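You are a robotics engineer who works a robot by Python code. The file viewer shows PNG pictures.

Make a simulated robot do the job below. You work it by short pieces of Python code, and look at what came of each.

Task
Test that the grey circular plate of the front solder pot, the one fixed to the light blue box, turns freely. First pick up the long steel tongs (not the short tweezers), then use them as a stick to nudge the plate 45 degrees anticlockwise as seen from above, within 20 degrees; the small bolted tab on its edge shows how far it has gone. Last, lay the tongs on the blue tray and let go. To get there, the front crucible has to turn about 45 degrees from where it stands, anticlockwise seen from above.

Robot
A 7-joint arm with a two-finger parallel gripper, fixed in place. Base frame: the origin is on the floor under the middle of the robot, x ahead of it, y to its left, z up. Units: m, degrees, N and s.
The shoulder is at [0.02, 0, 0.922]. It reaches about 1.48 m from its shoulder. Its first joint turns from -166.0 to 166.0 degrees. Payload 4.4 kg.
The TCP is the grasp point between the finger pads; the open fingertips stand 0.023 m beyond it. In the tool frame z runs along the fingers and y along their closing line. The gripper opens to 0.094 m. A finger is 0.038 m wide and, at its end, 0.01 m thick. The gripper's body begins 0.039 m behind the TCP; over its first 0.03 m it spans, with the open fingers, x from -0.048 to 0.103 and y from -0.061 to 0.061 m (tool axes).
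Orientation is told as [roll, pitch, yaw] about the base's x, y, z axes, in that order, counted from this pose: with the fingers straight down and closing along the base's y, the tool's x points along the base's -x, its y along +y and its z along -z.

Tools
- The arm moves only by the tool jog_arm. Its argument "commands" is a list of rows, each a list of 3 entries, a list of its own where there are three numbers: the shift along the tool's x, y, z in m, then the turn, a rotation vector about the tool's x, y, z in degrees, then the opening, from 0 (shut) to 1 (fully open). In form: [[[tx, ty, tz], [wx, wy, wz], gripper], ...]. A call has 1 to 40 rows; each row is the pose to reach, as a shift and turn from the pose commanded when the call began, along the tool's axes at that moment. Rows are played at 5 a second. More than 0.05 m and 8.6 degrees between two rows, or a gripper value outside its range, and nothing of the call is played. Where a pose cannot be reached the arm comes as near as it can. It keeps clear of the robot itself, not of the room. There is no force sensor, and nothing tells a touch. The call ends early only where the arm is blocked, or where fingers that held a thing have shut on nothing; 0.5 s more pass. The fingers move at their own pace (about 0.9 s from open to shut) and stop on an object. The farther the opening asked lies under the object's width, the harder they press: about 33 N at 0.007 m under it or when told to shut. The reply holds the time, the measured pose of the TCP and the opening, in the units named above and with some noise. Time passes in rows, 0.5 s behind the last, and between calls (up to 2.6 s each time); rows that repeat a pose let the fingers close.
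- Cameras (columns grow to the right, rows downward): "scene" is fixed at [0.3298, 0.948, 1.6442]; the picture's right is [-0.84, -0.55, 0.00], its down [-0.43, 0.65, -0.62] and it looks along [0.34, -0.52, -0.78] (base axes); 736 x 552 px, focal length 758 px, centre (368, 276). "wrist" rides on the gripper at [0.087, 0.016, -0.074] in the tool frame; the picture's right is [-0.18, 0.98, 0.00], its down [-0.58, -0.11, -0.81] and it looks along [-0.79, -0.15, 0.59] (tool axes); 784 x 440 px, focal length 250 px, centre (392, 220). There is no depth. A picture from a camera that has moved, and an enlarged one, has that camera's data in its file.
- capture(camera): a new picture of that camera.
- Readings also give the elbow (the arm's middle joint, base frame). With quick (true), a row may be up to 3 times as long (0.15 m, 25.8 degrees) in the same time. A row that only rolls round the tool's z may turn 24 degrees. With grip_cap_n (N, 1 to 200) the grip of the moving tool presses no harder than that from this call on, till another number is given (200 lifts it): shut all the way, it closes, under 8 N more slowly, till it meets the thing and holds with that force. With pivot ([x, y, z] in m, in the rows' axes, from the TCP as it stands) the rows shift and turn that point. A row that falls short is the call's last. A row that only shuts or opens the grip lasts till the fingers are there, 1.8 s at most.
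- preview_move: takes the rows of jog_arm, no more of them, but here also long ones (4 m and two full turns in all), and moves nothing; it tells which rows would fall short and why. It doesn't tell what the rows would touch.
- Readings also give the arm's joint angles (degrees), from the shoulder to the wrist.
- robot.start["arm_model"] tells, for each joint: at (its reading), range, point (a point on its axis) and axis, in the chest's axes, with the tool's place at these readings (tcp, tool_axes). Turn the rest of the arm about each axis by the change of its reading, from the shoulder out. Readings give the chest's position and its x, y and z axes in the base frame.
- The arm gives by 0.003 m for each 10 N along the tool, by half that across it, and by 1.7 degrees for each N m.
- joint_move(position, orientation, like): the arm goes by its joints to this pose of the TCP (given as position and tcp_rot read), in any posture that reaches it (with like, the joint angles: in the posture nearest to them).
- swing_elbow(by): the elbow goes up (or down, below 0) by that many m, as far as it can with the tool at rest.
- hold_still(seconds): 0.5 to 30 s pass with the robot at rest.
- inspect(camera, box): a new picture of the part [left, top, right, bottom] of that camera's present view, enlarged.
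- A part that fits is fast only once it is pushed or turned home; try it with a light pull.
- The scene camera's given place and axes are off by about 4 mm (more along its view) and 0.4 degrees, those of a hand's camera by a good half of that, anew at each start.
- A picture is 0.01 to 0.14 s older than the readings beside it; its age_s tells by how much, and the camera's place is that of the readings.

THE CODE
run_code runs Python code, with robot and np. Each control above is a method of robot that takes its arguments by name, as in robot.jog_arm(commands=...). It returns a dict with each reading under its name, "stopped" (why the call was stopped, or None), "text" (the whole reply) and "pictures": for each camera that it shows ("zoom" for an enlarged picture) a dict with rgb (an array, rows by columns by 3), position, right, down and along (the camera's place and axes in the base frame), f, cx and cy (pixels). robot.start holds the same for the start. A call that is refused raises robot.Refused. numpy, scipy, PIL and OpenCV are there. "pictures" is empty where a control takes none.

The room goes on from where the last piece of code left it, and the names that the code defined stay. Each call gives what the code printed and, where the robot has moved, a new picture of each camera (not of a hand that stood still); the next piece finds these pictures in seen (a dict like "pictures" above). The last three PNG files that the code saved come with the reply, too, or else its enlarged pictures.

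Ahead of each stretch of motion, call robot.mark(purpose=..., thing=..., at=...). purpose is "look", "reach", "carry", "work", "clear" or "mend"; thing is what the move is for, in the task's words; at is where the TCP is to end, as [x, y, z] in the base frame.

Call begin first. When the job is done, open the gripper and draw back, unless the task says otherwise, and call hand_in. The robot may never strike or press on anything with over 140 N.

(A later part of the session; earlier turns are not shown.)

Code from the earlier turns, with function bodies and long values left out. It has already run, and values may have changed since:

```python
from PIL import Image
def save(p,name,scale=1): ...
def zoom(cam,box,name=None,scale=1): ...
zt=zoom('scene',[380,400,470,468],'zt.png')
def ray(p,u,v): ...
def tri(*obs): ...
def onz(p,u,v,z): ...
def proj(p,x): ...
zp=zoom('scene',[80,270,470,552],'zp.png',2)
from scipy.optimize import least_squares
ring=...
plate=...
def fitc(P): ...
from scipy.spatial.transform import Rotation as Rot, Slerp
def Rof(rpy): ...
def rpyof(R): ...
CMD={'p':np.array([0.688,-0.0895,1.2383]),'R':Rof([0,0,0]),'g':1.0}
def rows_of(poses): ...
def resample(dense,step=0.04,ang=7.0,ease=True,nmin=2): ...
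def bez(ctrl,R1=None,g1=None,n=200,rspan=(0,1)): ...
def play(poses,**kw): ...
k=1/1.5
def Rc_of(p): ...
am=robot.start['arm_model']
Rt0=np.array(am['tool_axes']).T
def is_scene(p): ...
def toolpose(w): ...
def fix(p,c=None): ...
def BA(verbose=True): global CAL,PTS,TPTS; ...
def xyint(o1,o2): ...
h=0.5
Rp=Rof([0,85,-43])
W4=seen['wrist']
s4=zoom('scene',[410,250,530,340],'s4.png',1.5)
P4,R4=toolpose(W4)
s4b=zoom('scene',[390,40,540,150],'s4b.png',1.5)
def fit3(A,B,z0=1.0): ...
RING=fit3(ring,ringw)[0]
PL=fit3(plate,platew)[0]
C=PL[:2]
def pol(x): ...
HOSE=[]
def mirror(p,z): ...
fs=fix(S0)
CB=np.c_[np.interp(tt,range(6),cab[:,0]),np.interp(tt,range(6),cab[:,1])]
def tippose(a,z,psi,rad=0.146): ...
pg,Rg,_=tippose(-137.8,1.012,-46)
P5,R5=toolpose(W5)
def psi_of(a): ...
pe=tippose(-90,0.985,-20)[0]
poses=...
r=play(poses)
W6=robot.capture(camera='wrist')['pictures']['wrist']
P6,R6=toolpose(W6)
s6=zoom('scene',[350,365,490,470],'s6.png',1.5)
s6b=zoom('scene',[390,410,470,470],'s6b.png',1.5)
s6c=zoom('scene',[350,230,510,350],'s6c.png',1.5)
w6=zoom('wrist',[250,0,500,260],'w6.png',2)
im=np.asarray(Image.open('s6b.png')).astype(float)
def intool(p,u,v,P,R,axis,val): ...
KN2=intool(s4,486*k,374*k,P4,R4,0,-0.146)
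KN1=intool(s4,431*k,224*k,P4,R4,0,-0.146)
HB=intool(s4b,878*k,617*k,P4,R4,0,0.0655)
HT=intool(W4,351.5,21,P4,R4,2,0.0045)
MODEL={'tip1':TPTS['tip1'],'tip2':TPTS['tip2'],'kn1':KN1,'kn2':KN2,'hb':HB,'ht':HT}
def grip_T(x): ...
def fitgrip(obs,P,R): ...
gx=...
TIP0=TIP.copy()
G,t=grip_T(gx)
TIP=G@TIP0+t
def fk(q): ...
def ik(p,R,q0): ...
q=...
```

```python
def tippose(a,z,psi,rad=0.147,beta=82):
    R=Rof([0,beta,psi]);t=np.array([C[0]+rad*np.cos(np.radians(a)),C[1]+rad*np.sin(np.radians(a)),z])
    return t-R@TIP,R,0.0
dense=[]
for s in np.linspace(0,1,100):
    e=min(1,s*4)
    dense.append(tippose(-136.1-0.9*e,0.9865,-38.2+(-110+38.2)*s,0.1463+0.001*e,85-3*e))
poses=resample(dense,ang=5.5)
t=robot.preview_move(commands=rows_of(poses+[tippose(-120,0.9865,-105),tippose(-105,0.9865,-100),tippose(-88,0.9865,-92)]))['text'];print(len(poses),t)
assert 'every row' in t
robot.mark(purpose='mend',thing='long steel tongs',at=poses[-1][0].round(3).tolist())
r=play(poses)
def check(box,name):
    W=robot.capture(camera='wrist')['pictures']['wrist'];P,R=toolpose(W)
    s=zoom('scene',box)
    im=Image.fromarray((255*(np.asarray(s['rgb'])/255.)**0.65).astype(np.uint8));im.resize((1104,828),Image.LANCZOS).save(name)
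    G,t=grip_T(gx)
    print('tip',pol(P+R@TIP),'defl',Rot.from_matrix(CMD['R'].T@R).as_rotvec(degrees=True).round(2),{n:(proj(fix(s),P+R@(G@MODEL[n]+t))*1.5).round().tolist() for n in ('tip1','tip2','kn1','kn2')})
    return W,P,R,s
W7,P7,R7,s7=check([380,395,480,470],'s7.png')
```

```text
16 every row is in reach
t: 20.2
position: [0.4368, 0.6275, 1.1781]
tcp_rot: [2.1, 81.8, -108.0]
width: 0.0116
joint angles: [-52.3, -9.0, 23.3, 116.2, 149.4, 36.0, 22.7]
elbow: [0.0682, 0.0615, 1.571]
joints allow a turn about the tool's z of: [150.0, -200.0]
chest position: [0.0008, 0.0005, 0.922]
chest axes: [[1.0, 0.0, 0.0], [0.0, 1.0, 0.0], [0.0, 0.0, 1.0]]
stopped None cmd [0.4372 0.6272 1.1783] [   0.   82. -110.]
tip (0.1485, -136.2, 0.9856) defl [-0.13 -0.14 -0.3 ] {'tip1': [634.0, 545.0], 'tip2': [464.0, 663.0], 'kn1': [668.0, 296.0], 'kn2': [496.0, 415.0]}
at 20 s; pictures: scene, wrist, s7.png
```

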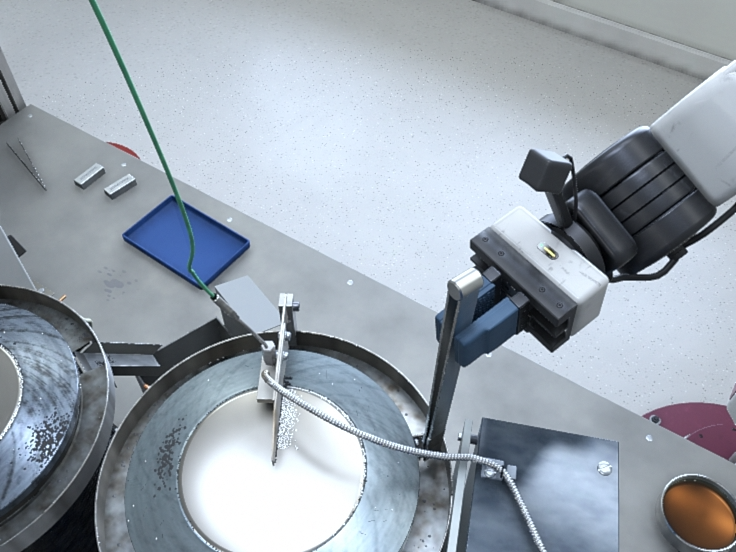

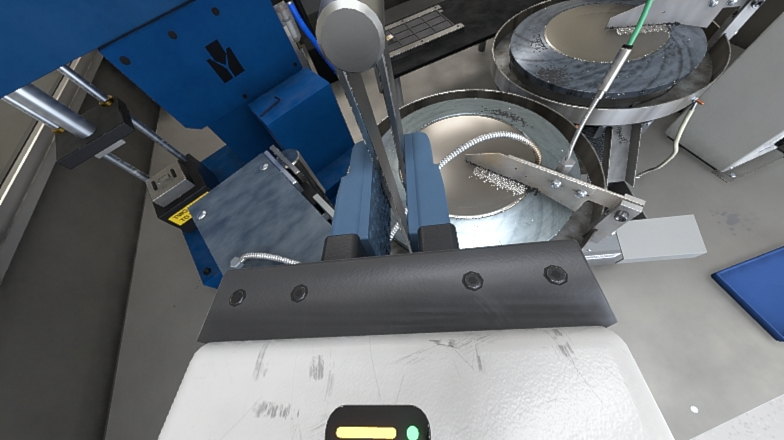

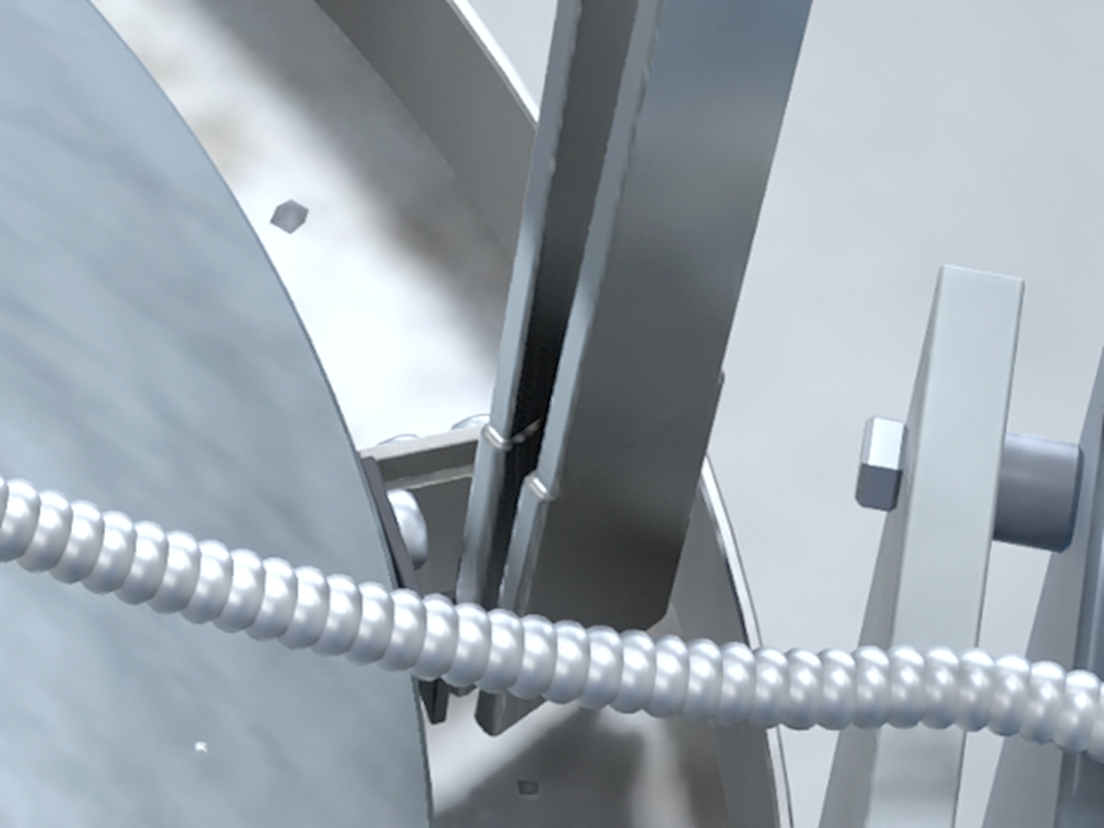

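```python
def psi_of(a): return -110+(a+137)*18/49
def rad_of(a): return 0.1468-(a+137)*0.002/49
def arc(A): return [tippose(a,0.9865,psi_of(a),rad_of(a)) for a in A]
robot.mark(purpose='work',thing='grey circular plate of the front solder pot',at=arc([-88])[0][0].round(3).tolist())
r=play(arc([-136,-134.7,-133.2,-131.5,-129.7,-127.9,-126.3,-125.3]))
W8,P8,R8,s8=check([360,375,480,465],'s8.png')
```

```text
t: 22.2
position: [0.4599, 0.6085, 1.1791]
tcp_rot: [-18.9, 82.4, -124.5]
width: 0.0134
joint angles: [-48.1, -7.6, 21.9, 116.6, 137.6, 41.1, 33.4]
elbow: [0.0763, 0.0675, 1.5728]
joints allow a turn about the tool's z of: [140.0, -210.0]
chest position: [0.0008, 0.0005, 0.922]
chest axes: [[1.0, 0.0, 0.0], [0.0, 1.0, 0.0], [0.0, 0.0, 1.0]]
stopped None cmd [0.4619 0.6078 1.1783] [  -0.    82.  -105.7]
tip (0.1476, -129.8, 0.9863) defl [0.41 0.74 2.56] {'tip1': [652.0, 493.0], 'tip2': [521.0, 597.0], 'kn1': [665.0, 262.0], 'kn2': [533.0, 367.0]}
at 22 s; pictures: scene, wrist, s8.png
```

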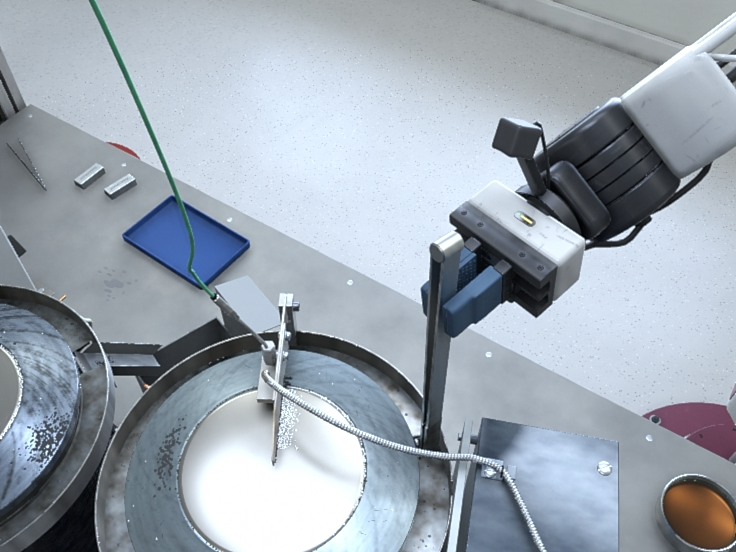

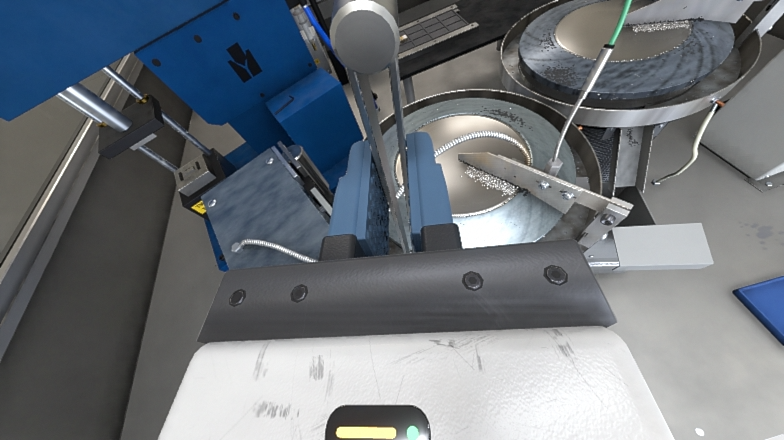

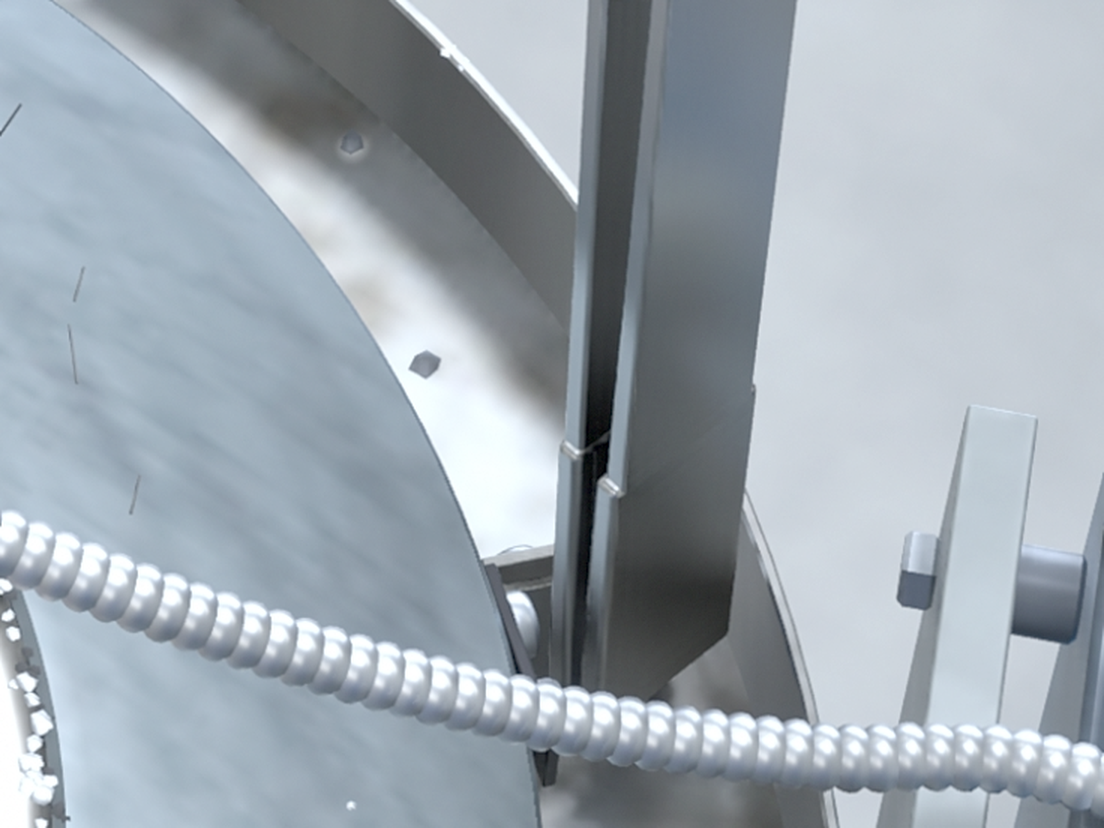

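```python
import cv2
def polar_img(p,angs,rads):
    f=fix(p);A,Rr=np.meshgrid(np.radians(angs),rads)
    Z=1.0038+(0.1318-Rr)*0.235
    X=np.stack([C[0]+Rr*np.cos(A),C[1]+Rr*np.sin(A),Z],-1)-f['position']
    z=X@f['along'];u=f['cx']+f['f']*(X@f['right'])/z;v=f['cy']+f['f']*(X@f['down'])/z
    g=cv2.cvtColor(np.asarray(p['rgb']).astype(np.uint8),cv2.COLOR_RGB2GRAY).astype(np.float32)
    I=cv2.remap(g,(u-.5).astype(np.float32),(v-.5).astype(np.float32),cv2.INTER_LINEAR)
    return I/(cv2.GaussianBlur(I,(0,0),8)+5)-1
def plate_angle():
    p=zoom('scene',[80,270,470,552]);rads=np.arange(0.093,0.125,0.0004)
    T=polar_img(zp,np.arange(-5,50,0.2),rads);I=polar_img(p,np.arange(-35,125,0.2),rads)
    m=cv2.matchTemplate(I,T,cv2.TM_CCOEFF_NORMED)[0];i=int(m.argmax())
    d=0.5*(m[i-1]-m[i+1])/(m[i-1]-2*m[i]+m[i+1]) if 0<i<len(m)-1 else 0
    return round(-30+(i+d)*0.2,2),round(float(m[i]),2)
print(plate_angle())
print('trailing outer corner',[pol(onz(fix(s8),728*k,634*k,z)) for z in (0.985,0.987,0.989)])
print('before push',[pol(onz(fix(s7),667*k,617*k,z)) for z in (0.985,0.987,0.989)])
W8,P8,R8,s8=check([395,412,465,465],'s8.png')
w8=zoom('wrist',[420,70,720,280],'w8.png',2)
w8b=zoom('wrist',[140,80,380,290],'w8b.png',2)
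```

```text
(np.float32(0.05), 0.98)
trailing outer corner [(0.1572, -133.4, 0.985), (0.1568, -133.7, 0.987), (0.1564, -134.0, 0.989)]
before push [(0.1564, -136.0, 0.985), (0.1561, -136.3, 0.987), (0.1557, -136.6, 0.989)]
tip (0.1476, -129.8, 0.9863) defl [0.41 0.74 2.56] {'tip1': [566.0, 259.0], 'tip2': [343.0, 436.0], 'kn1': [588.0, -132.0], 'kn2': [363.0, 45.0]}
at 22 s; pictures: s8.png, w8.png, w8b.png
```

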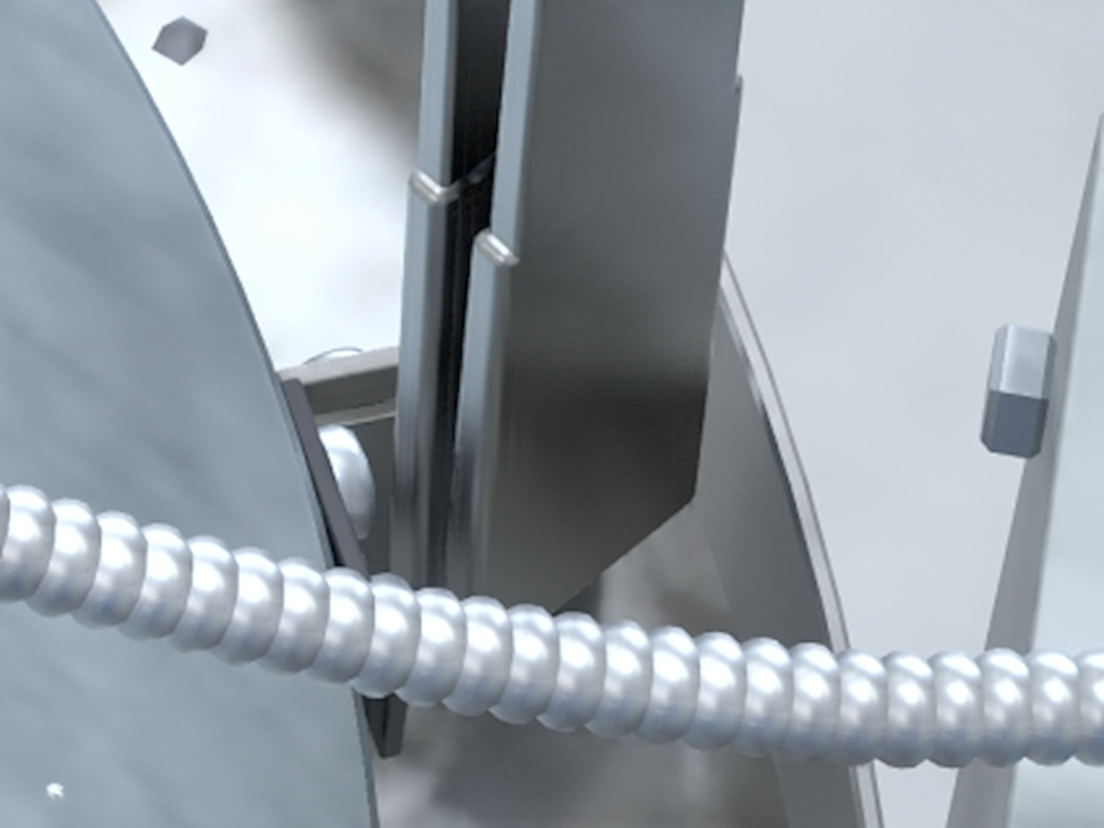

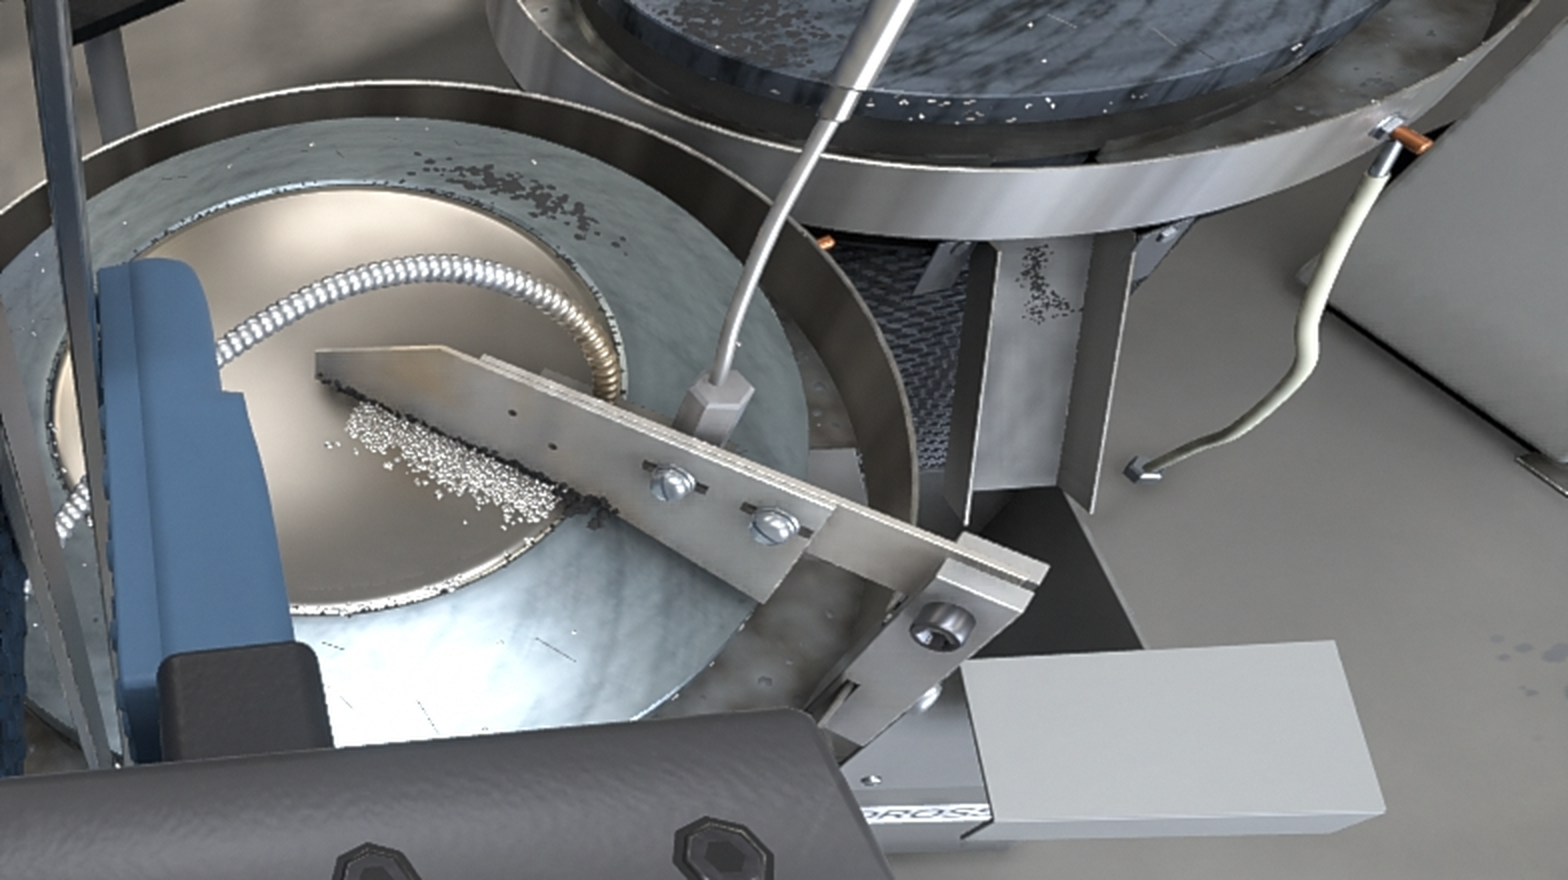

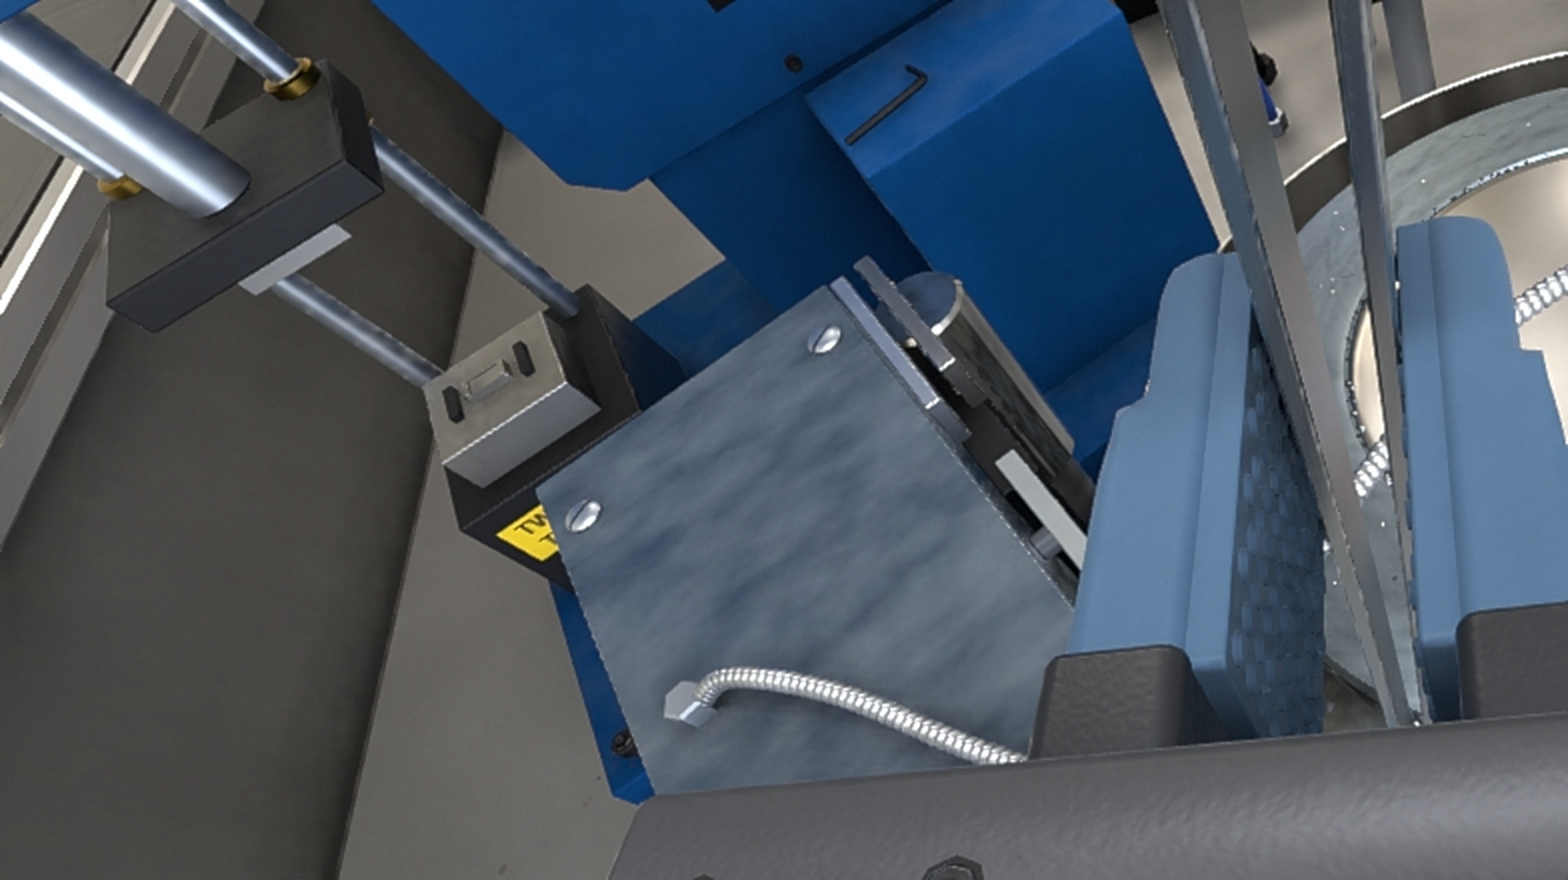

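```python
F=fix
print('press head',tri((F(W4),479,45),(F(w8b),568*h,184*h)),tri((F(W4),542,20),(F(W8),244,62)))
print('die plate',tri((F(W4),411,24),(F(w8b),155*h,331*h)),tri((F(W4),453,26),(F(w8b),384*h,191*h)))
print('box screw',tri((F(W4),475,104),(F(w8b),824*h,340*h),(F(w6),1077*h,331*h)))
fw=F(W8)
for u,v in [(613,40),(622,22),(628,2)]:
    L=[tri((fs,*q),(fw,u,v)) for q in CB];print('cable',L[int(np.argmin([l[1][0] for l in L]))])
print('blade top inner/outer')
for u,v in ((303,319),(398,299),(441,323),(437,368)):
    print([pol(onz(F(zt),u,v,z)) for z in (0.973,0.985,0.993,0.996,0.999)])
HP=np.array(HOSE);tt=np.linspace(0,len(HP)-1,300);HD=np.c_[[np.interp(tt,range(len(HP)),HP[:,i]) for i in range(3)]].T
def hose_gap(p,R):
    G,t=grip_T(gx);L=((HD-p)@R-t)@G
    d=np.maximum(np.abs(L-[-0.06,0,0.0158])-[0.1303,0.005,0.0094],0)
    return np.linalg.norm(d,axis=1).min()-0.0028
def strut(a,z,gam,rad=0.143,dpsi=0): return tippose(a,z,a+90+dpsi,rad,90-gam-gx[0])
q=np.array(r['joint angles'],float)
for gam in (22,24,26,28): print(gam,[round(hose_gap(*strut(a,0.995,gam)[:2]),4) for a in (-131.7,-131,-129,-125)])
for a,gam,dp in ((-131,26,0),(-120,38,0),(-105,40,0),(-86,40,0),(-86,40,-10)):
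    p,R,_=strut(a,0.995,gam,dpsi=dp);q=ik(p,R,q if a>-131 else np.array([-43.9,6.5,18,101.5,85.7,87,54.]))
    print(a,p.round(3),'wrist',(p+R@[0,0,-.177]).round(3),'cam',(p+R@[.1,.016,-.074]).round(3),q.round(0),round(hose_gap(p,R),4))
```

```text
press head (array([0.161 , 1.0749, 1.0087]), [0.0017, 0.0017]) (array([0.3056, 1.0493, 1.0898]), [0.0006, 0.0006])
die plate (array([0.0145, 1.0031, 1.0559]), [0.0024, 0.0024]) (array([0.1304, 1.0174, 1.0643]), [0.0015, 0.0015])
box screw (array([0.3113, 0.8519, 1.041 ]), [0.0017, 0.001, 0.0009])
cable (array([0.6405, 0.6944, 1.144 ]), [0.0, 0.0])
cable (array([0.6429, 0.6962, 1.1535]), [0.0, 0.0])
cable (array([0.643 , 0.6989, 1.1636]), [0.0, 0.0])
blade top inner/outer
[(0.141, -127.2, 0.973), (0.1384, -129.4, 0.985), (0.1367, -130.9, 0.993), (0.1361, -131.5, 0.996), (0.1355, -132.1, 0.999)]
[(0.1528, -127.7, 0.973), (0.1499, -129.8, 0.985), (0.1481, -131.2, 0.993), (0.1475, -131.7, 0.996), (0.1468, -132.2, 0.999)]
[(0.1565, -129.4, 0.973), (0.1537, -131.4, 0.985), (0.1521, -132.8, 0.993), (0.1514, -133.3, 0.996), (0.1508, -133.8, 0.999)]
[(0.1541, -131.4, 0.973), (0.1516, -133.4, 0.985), (0.15, -134.8, 0.993), (0.1495, -135.3, 0.996), (0.1489, -135.8, 0.999)]
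22 [np.float64(0.0068), np.float64(0.0084), np.float64(0.013), np.float64(0.022)]
24 [np.float64(0.0046), np.float64(0.0062), np.float64(0.0108), np.float64(0.0198)]
26 [np.float64(0.0024), np.float64(0.004), np.float64(0.0085), np.float64(0.0175)]
28 [np.float64(0.0002), np.float64(0.0018), np.float64(0.0062), np.float64(0.0152)]
-131 [0.408 0.684 1.176] wrist [0.518 0.588 1.277] cam [0.422 0.693 1.3  ] [-50.   6.  15.  99.  60.  73.  64.] 0.004
-120 [0.392 0.676 1.158] wrist [0.497 0.615 1.287] cam [0.381 0.7   1.281] [-52.   7.  15.  98.  45.  74.  64.] 0.0133
-105 [0.41  0.638 1.155] wrist [0.523 0.608 1.287] cam [0.389 0.66  1.276] [-50.   8.  14.  97.  37.  83.  53.] 0.0439
-86 [0.454 0.598 1.155] wrist [0.571 0.606 1.287] cam [0.427 0.612 1.276] [-48.  11.  14.  94.  27.  94.  38.] 0.0864
-86 [0.454 0.617 1.155] wrist [0.571 0.604 1.287] cam [0.43  0.635 1.276] [-48.  11.  14.  94.  32.  89.  45.] 0.0738
at 22 s; pictures: none, as the robot has not moved
```

```python
def tp(pose): return pose[0]+pose[1]@TIP
pre=arc([-129,-133.5,-136])+[tippose(-136,z,-109,0.1468) for z in (0.995,)]
A=tippose(-136,1.004,-108,0.1468);B=strut(-130.6,1.011,24)
sl=Slerp([0,1],Rot.from_matrix([A[1],B[1]]));dense=[]
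for s in np.linspace(0,1,100):
    R=Rof([0,82+(90-24-gx[0]-82)*s**1.5,-108+(-40.6+108)*s])
    a=-136+5.4*s;rad=0.1468-0.0038*s;z=1.004+0.007*s+0.012*np.sin(np.pi*s**0.6)
    t=np.array([C[0]+rad*np.cos(np.radians(a)),C[1]+rad*np.sin(np.radians(a)),z]);dense.append((t-R@TIP,R,0.))
poses=pre+[A]+resample(dense,ang=6.5)
print([(pol(tp(x)),round(hose_gap(*x[:2]),4)) for x in poses])
t=robot.preview_move(commands=rows_of(poses+[strut(-130.6,.995,25),strut(-118,.995,38),strut(-86,.995,40)]))['text'];print(len(poses),t)
assert 'every row' in t
robot.mark(purpose='mend',thing='long steel tongs',at=poses[-1][0].round(3).tolist())
r=play(poses)
W9,P9,R9,s9=check([380,395,480,470],'s9.png')
s9b=zoom('scene',[400,350,560,470],'s9b.png',1.5)
w9=zoom('wrist',[250,0,500,260],'w9.png',2)
```

```text
[((0.1465, -129.0, 0.9865), np.float64(0.0385)), ((0.1467, -133.5, 0.9865), np.float64(0.0278)), ((0.1468, -136.0, 0.9865), np.float64(0.0217)), ((0.1468, -136.0, 0.995), np.float64(0.0216)), ((0.1468, -136.0, 1.004), np.float64(0.0215)), ((0.1467, -135.8, 1.0087), np.float64(0.0216)), ((0.1465, -135.5, 1.0127), np.float64(0.0219)), ((0.1461, -135.0, 1.016), np.float64(0.0221)), ((0.1458, -134.6, 1.0177), np.float64(0.0223)), ((0.1455, -134.1, 1.0184), np.float64(0.0223)), ((0.1452, -133.7, 1.0184), np.float64(0.0221)), ((0.1448, -133.2, 1.0179), np.float64(0.0217)), ((0.1445, -132.8, 1.0171), np.float64(0.0212)), ((0.1442, -132.3, 1.016), np.float64(0.02)), ((0.1439, -131.9, 1.0148), np.float64(0.0182)), ((0.1436, -131.5, 1.0135), np.float64(0.0163)), ((0.1433, -131.0, 1.0123), np.float64(0.0146)), ((0.1431, -130.7, 1.0114), np.float64(0.0135)), ((0.143, -130.6, 1.011), np.float64(0.013))]
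19 every row is in reach
t: 26.2
position: [0.4133, 0.6792, 1.1943]
tcp_rot: [0.1, 57.6, -40.7]
width: 0.0115
joint angles: [-49.0, 8.2, 11.2, 100.6, 61.0, 74.7, 63.8]
elbow: [0.1564, 0.1549, 1.5607]
joints allow a turn about the tool's z of: [100.0, -240.0]
chest position: [0.0008, 0.0005, 0.922]
chest axes: [[1.0, -0.0001, 0.0], [0.0001, 1.0, 0.0], [0.0, 0.0, 1.0]]
stopped None cmd [0.4133 0.6787 1.1943] [  0.   57.4 -40.6]
tip (0.1435, -130.1, 1.0106) defl [-0.05  0.01  0.07] {'tip1': [415.0, 253.0], 'tip2': [473.0, 473.0], 'kn1': [503.0, 213.0], 'kn2': [564.0, 440.0]}
at 26 s; pictures: scene, wrist, s9.png, s9b.png, w9.png
```

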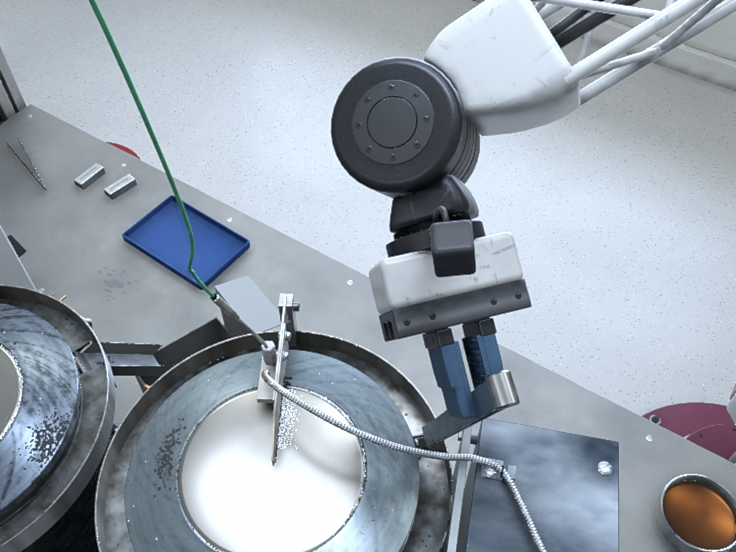

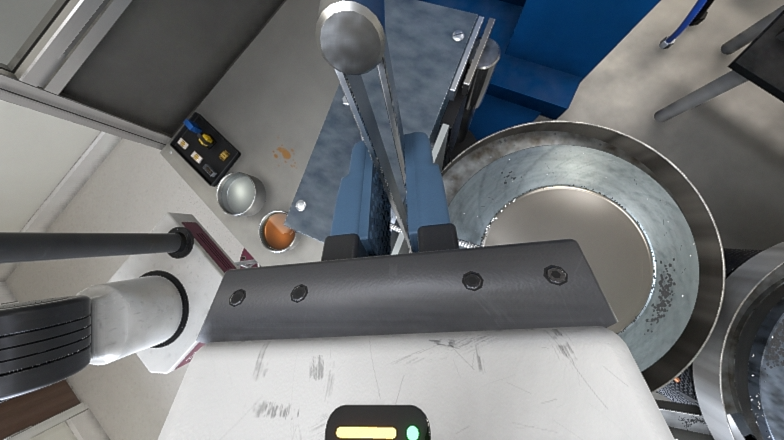

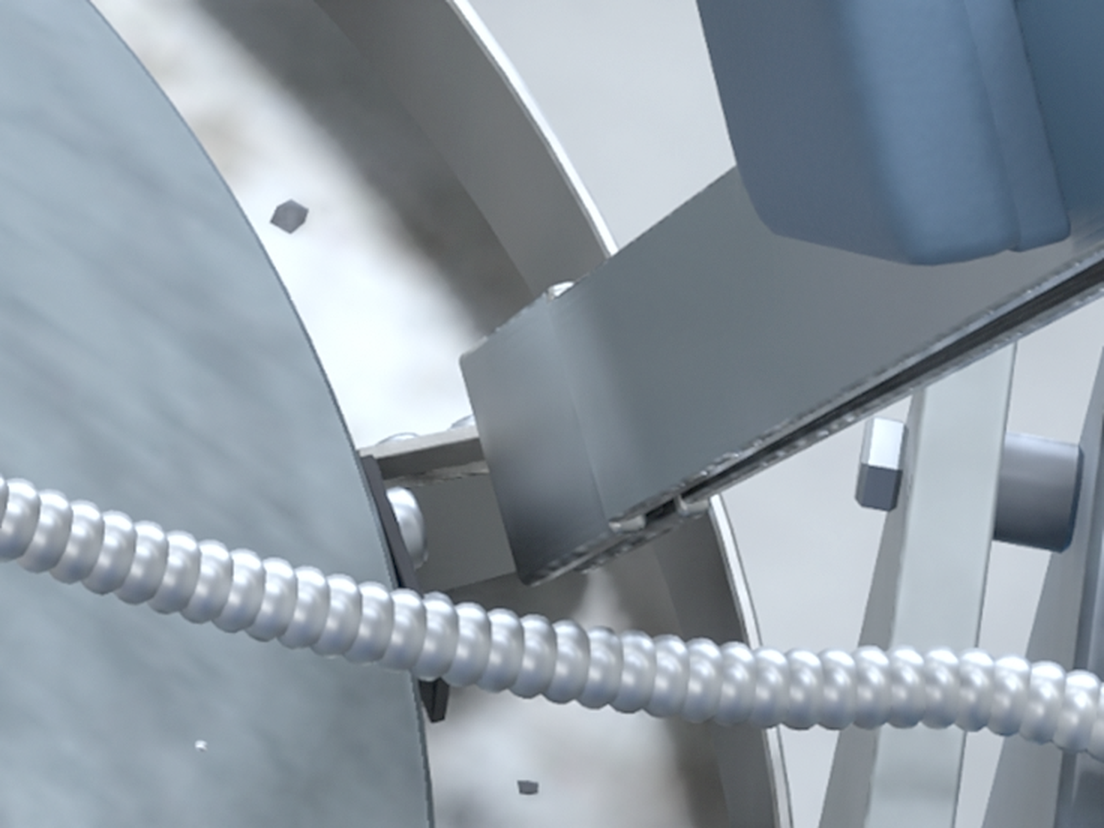

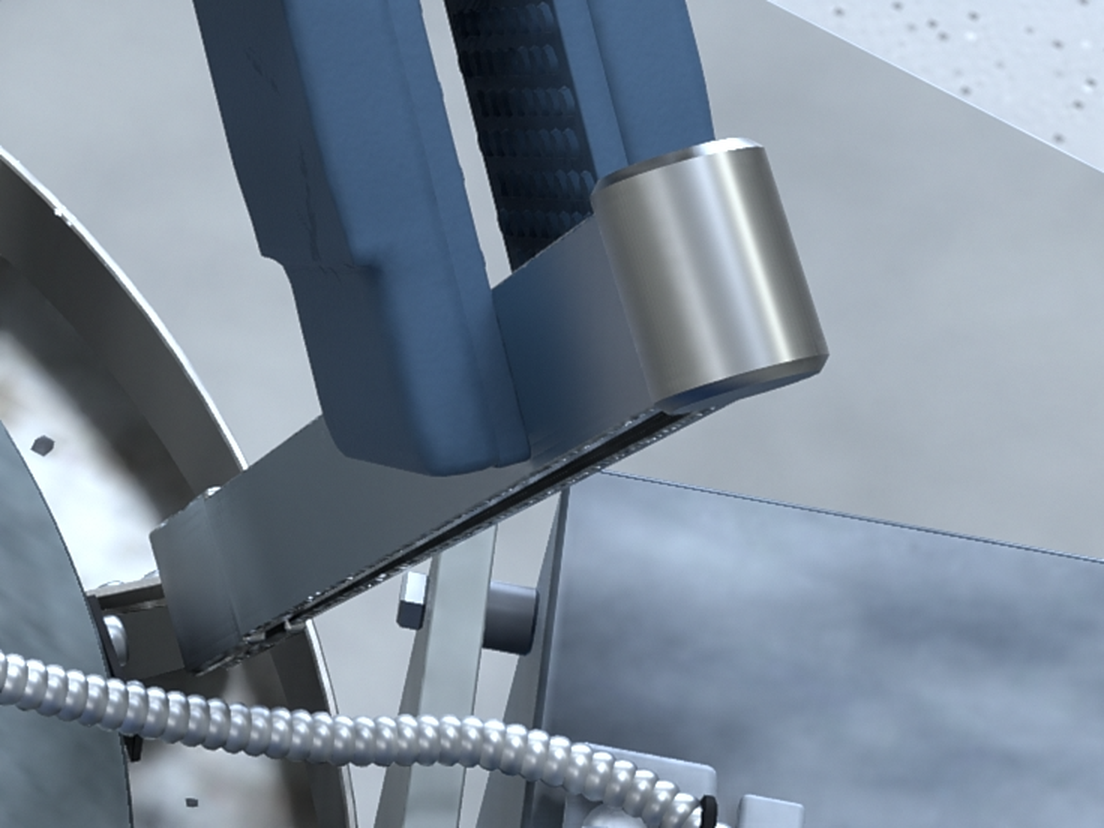

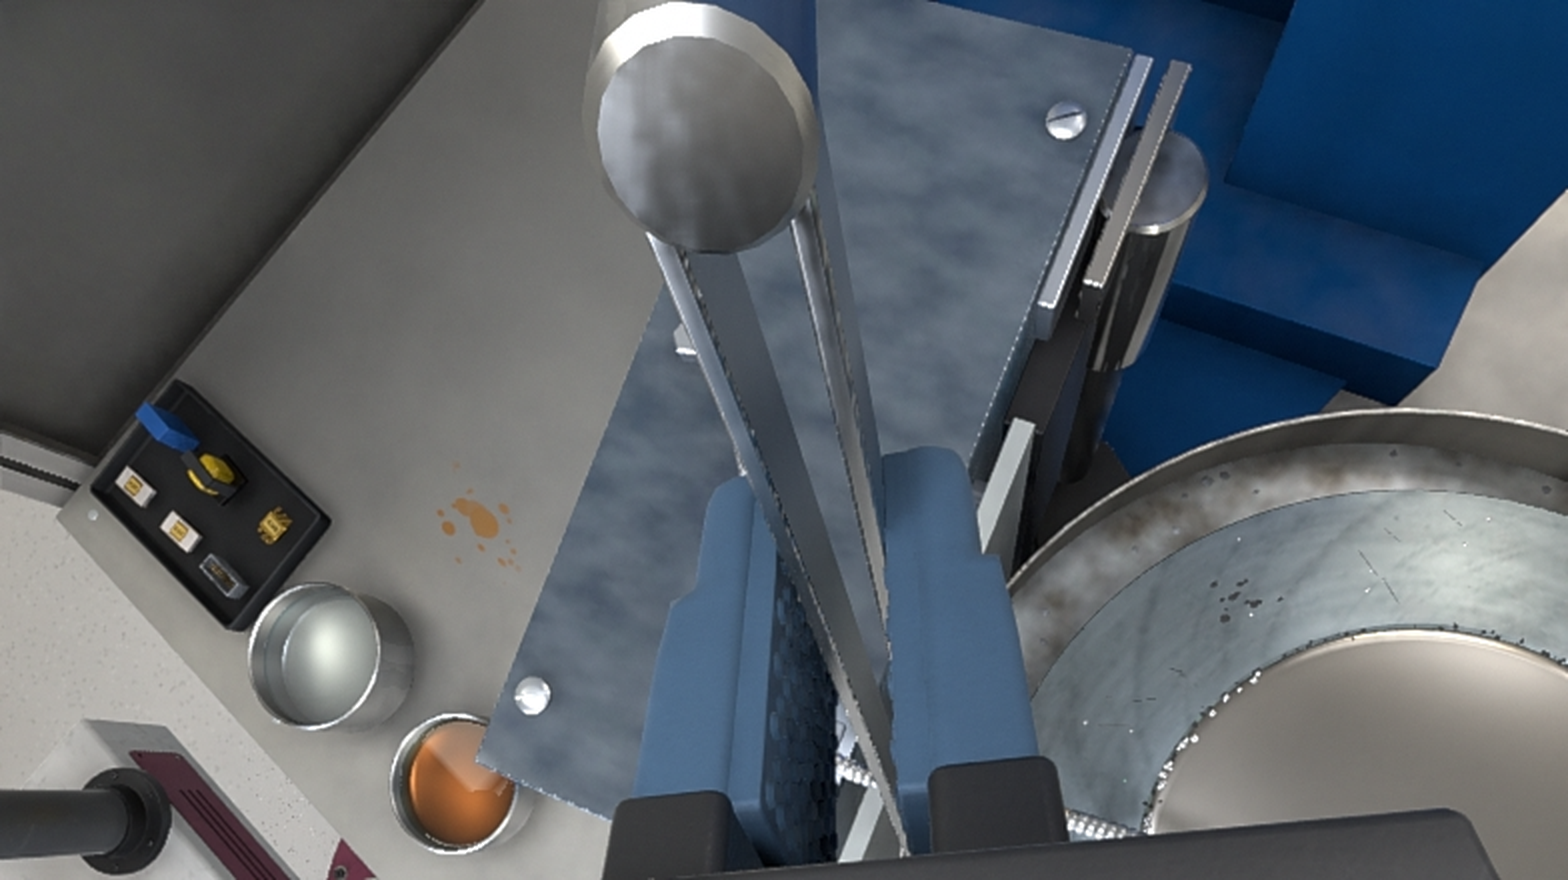

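```python
gx=fitgrip([('tip2',s9,523*k,584*k),('tip1',s9,458*k,360*k),('kn2',s9,609*k,522*k),('kn1',s9,547*k,297*k),('ht',w9,699*h,143*h)],P9,R9)
G,t=grip_T(gx);TIP=G@TIP0+t;print(TIP,'actual',pol(P9+gx[4:]+R9@TIP),'by cmd',pol(CMD['p']+CMD['R']@TIP))
BIAS=P9+gx[4:]+R9@TIP-(CMD['p']+CMD['R']@TIP);print(BIAS)
for n in ('tip1','tip2'): print(n,pol(P9+gx[4:]+R9@(G@MODEL[n]+t)))
print(plate_angle())
for gam in (24,25,26,27): print(gam,[round(hose_gap(*strut(a,0.9965,gam)[:2]),4) for a in (-131.2,-130.6,-129,-125)])
```

```text
grip [ 1.1753e+01 -6.0000e-04  3.1000e-03  2.3030e-01 -2.0000e-04 -3.0000e-04
  2.0000e-04] [ 0.1 -0.6  0.8 -0.  -0.3  0.5 -0.7  0.1 -0.1  0.   0.2 -0.2 -0.3  0.2]
[-0.18373655 -0.00095311  0.05731087] actual (0.145, -133.9, 1.0085) by cmd (0.1442, -134.4, 1.0087)
[ 0.00045509 -0.00153861 -0.00019368]
tip1 (0.141, -130.4, 1.0117)
tip2 (0.1418, -137.5, 1.0052)
(np.float32(0.07), 0.98)
24 [np.float64(0.0062), np.float64(0.0076), np.float64(0.0112), np.float64(0.0201)]
25 [np.float64(0.0051), np.float64(0.0065), np.float64(0.0101), np.float64(0.019)]
26 [np.float64(0.004), np.float64(0.0054), np.float64(0.009), np.float64(0.0179)]
27 [np.float64(0.003), np.float64(0.0043), np.float64(0.0079), np.float64(0.0167)]
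at 26 s; pictures: 075_zoom.png
```

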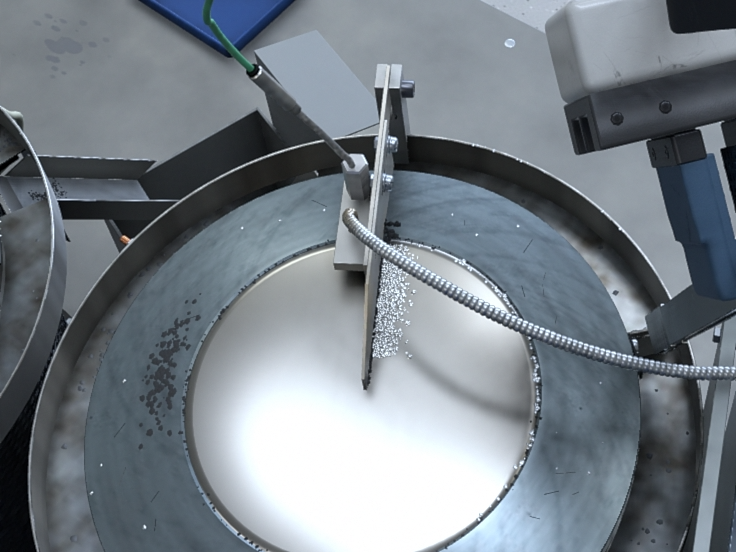

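```python
RAD=0.1422
poses=[strut(-132.6,1.0075,26.5,RAD),strut(-131.2,1.0045,26,RAD),strut(-131.0,1.0005,26,RAD),strut(-130.4,0.997,26,RAD),strut(-129.6,0.9942,26,RAD),strut(-128.6,0.993,26.3,RAD),strut(-127.6,0.993,27,RAD)]
robot.mark(purpose='work',thing='grey circular plate of the front solder pot',at=strut(-86,0.994,40,RAD)[0].round(3).tolist())
r=play(poses)
print('plate',plate_angle())
W10,P10,R10,s10=check([380,395,480,470],'s10.png')
print('give',(R10.T@(P10-CMD['p'])).round(4))
w10=zoom('wrist',[250,0,500,260],'w10.png',2)
```

```text
t: 28.1
position: [0.4085, 0.6802, 1.1762]
tcp_rot: [0.1, 51.8, -37.7]
width: 0.0115
joint angles: [-50.0, 8.7, 11.2, 100.2, 54.9, 73.5, 64.3]
elbow: [0.1589, 0.1654, 1.5588]
joints allow a turn about the tool's z of: [100.0, -240.0]
chest position: [0.0007, 0.0005, 0.922]
chest axes: [[1.0, 0.0, 0.0001], [0.0, 1.0, 0.0], [-0.0001, 0.0, 1.0]]
stopped None cmd [0.4103 0.6789 1.1722] [ -0.   51.2 -37.6]
plate (np.float32(5.51), 0.96)
tip (0.1426, -128.6, 0.9959) defl [-0.13  0.4   0.13] {'tip1': [379.0, 302.0], 'tip2': [443.0, 517.0], 'kn1': [479.0, 289.0], 'kn2': [547.0, 510.0]}
give [ 0.0034 -0.0001 -0.0012]
at 28 s; pictures: scene, wrist, s10.png, w10.png
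```

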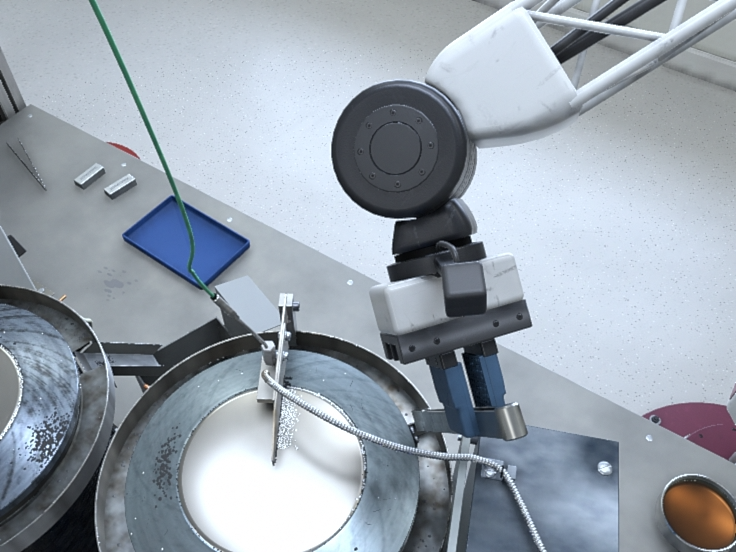

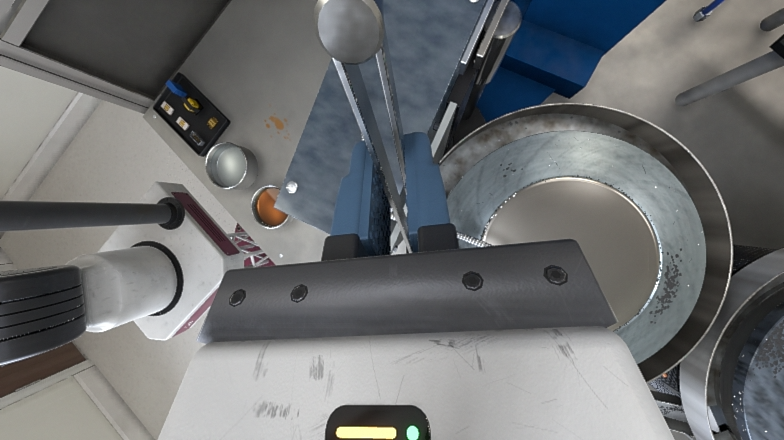

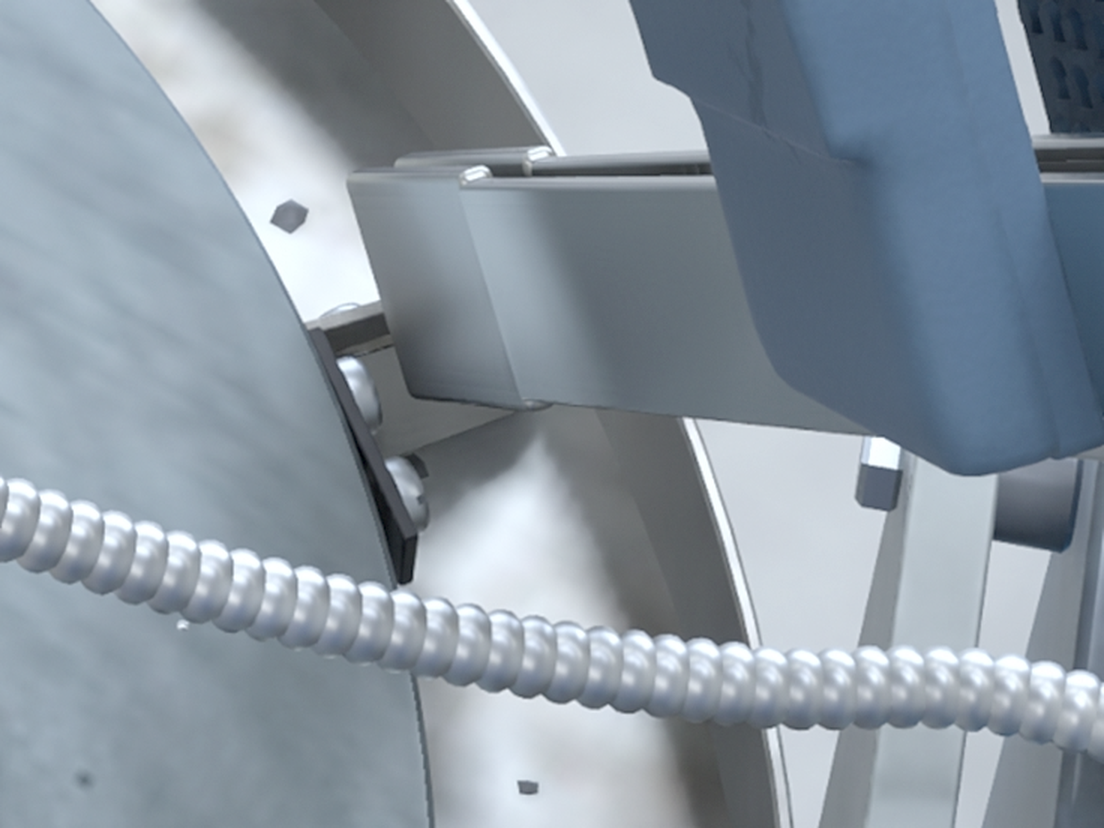

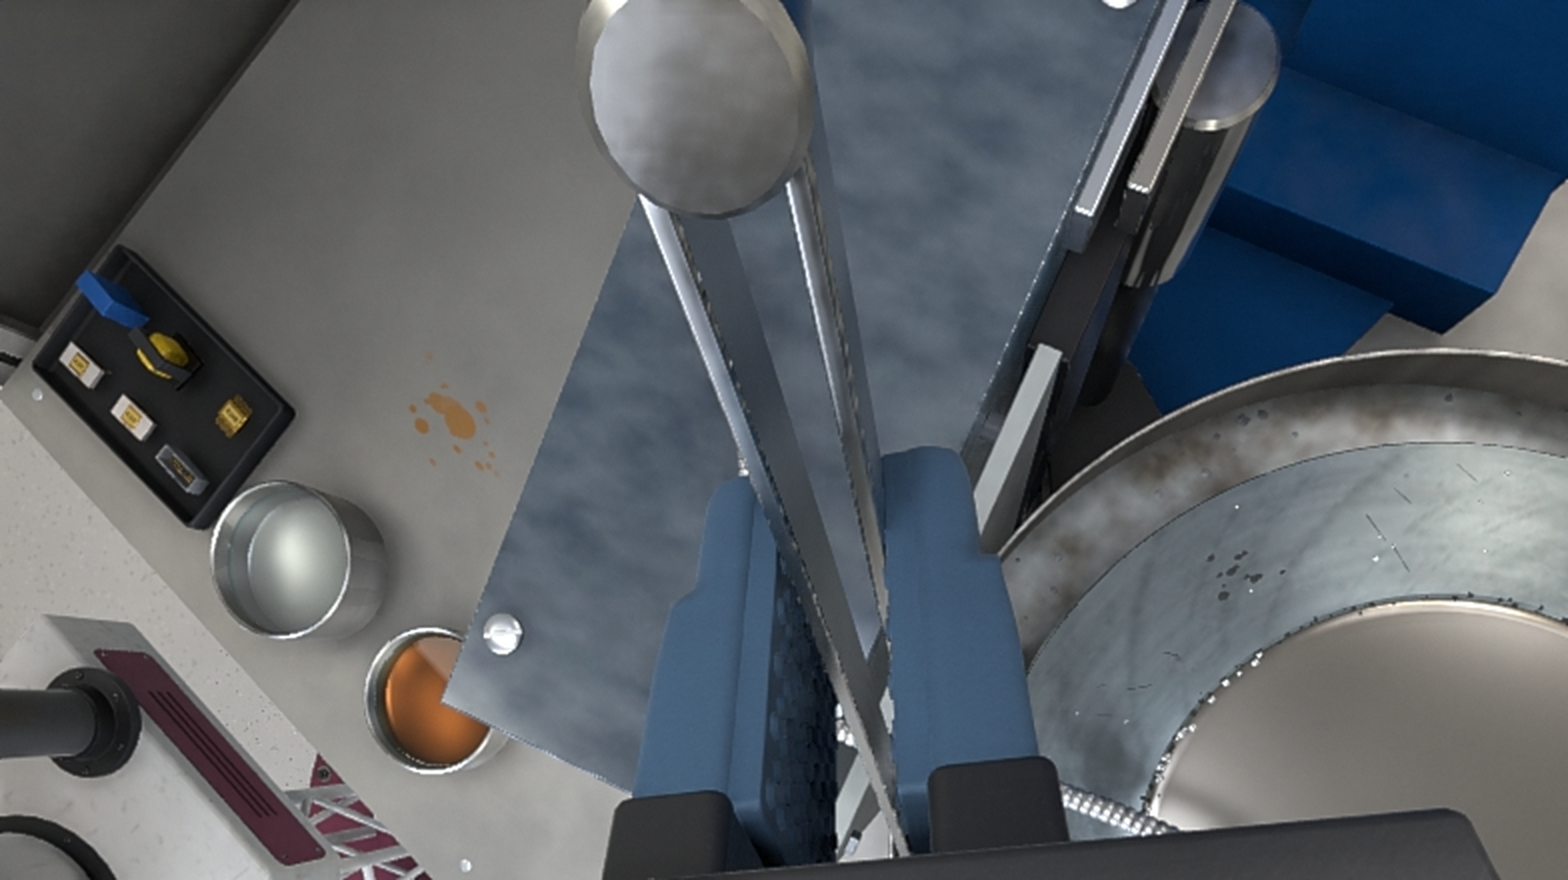

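```python
g10=fitgrip([('tip2',s10,410*k,397*k),('tip1',s10,346*k,180*k),('kn2',s10,520*k,405*k),('kn1',s10,459*k,185*k),('ht',w10,696*h,96*h)],P10,R10)
steps=np.array([0.9,1.7]+[2.45]*14+[1.7,0.9]);Aa=-127.6+np.cumsum(steps)
poses=[strut(a,0.993,27+6*min(1,(a+127.6)/15),RAD) for a in Aa];print(Aa[-1],min(hose_gap(*x[:2]) for x in poses))
t=robot.preview_move(commands=rows_of(poses))['text'];assert 'every row' in t,t
robot.mark(purpose='work',thing='grey circular plate of the front solder pot',at=poses[-1][0].round(3).tolist())
r=play(poses)
print('plate',plate_angle())
W11,P11,R11,s11=check([290,310,410,400],'s11.png')
print('give',(R11.T@(P11-CMD['p'])).round(4))
w11=zoom('wrist',[250,0,500,260],'w11.png',2)
```

```text
grip [ 8.7288e+00  7.0000e-04  2.4000e-03  3.0610e-01  0.0000e+00 -2.0000e-04
  1.0000e-04] [ 0.1 -0.7  0.5 -0.   0.   0.4 -0.7  0.4 -0.1  0.   0.3  0.  -0.2  0.1]
-88.1 0.010761196359630453
t: 32.0
position: [0.4677, 0.6041, 1.1682]
tcp_rot: [0.2, 45.5, 1.7]
width: 0.0114
joint angles: [-46.6, 13.6, 10.4, 93.9, 30.6, 96.9, 39.0]
elbow: [0.1979, 0.1896, 1.5413]
joints allow a turn about the tool's z of: [130.0, -210.0]
chest position: [0.0007, 0.0005, 0.922]
chest axes: [[1.0, 0.0, 0.0001], [0.0, 1.0, 0.0001], [-0.0001, -0.0001, 1.0]]
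stopped None cmd [0.4683 0.6038 1.1638] [ 0.  45.2  1.9]
plate (np.float32(44.34), 0.13)
tip (0.1422, -88.5, 0.9974) defl [-0.16  0.33  0.14] {'tip1': [540.0, 438.0], 'tip2': [663.0, 553.0], 'kn1': [724.0, 357.0], 'kn2': [849.0, 474.0]}
give [ 0.0034  0.0003 -0.0035]
at 32 s; pictures: scene, wrist, s11.png, w11.png
```

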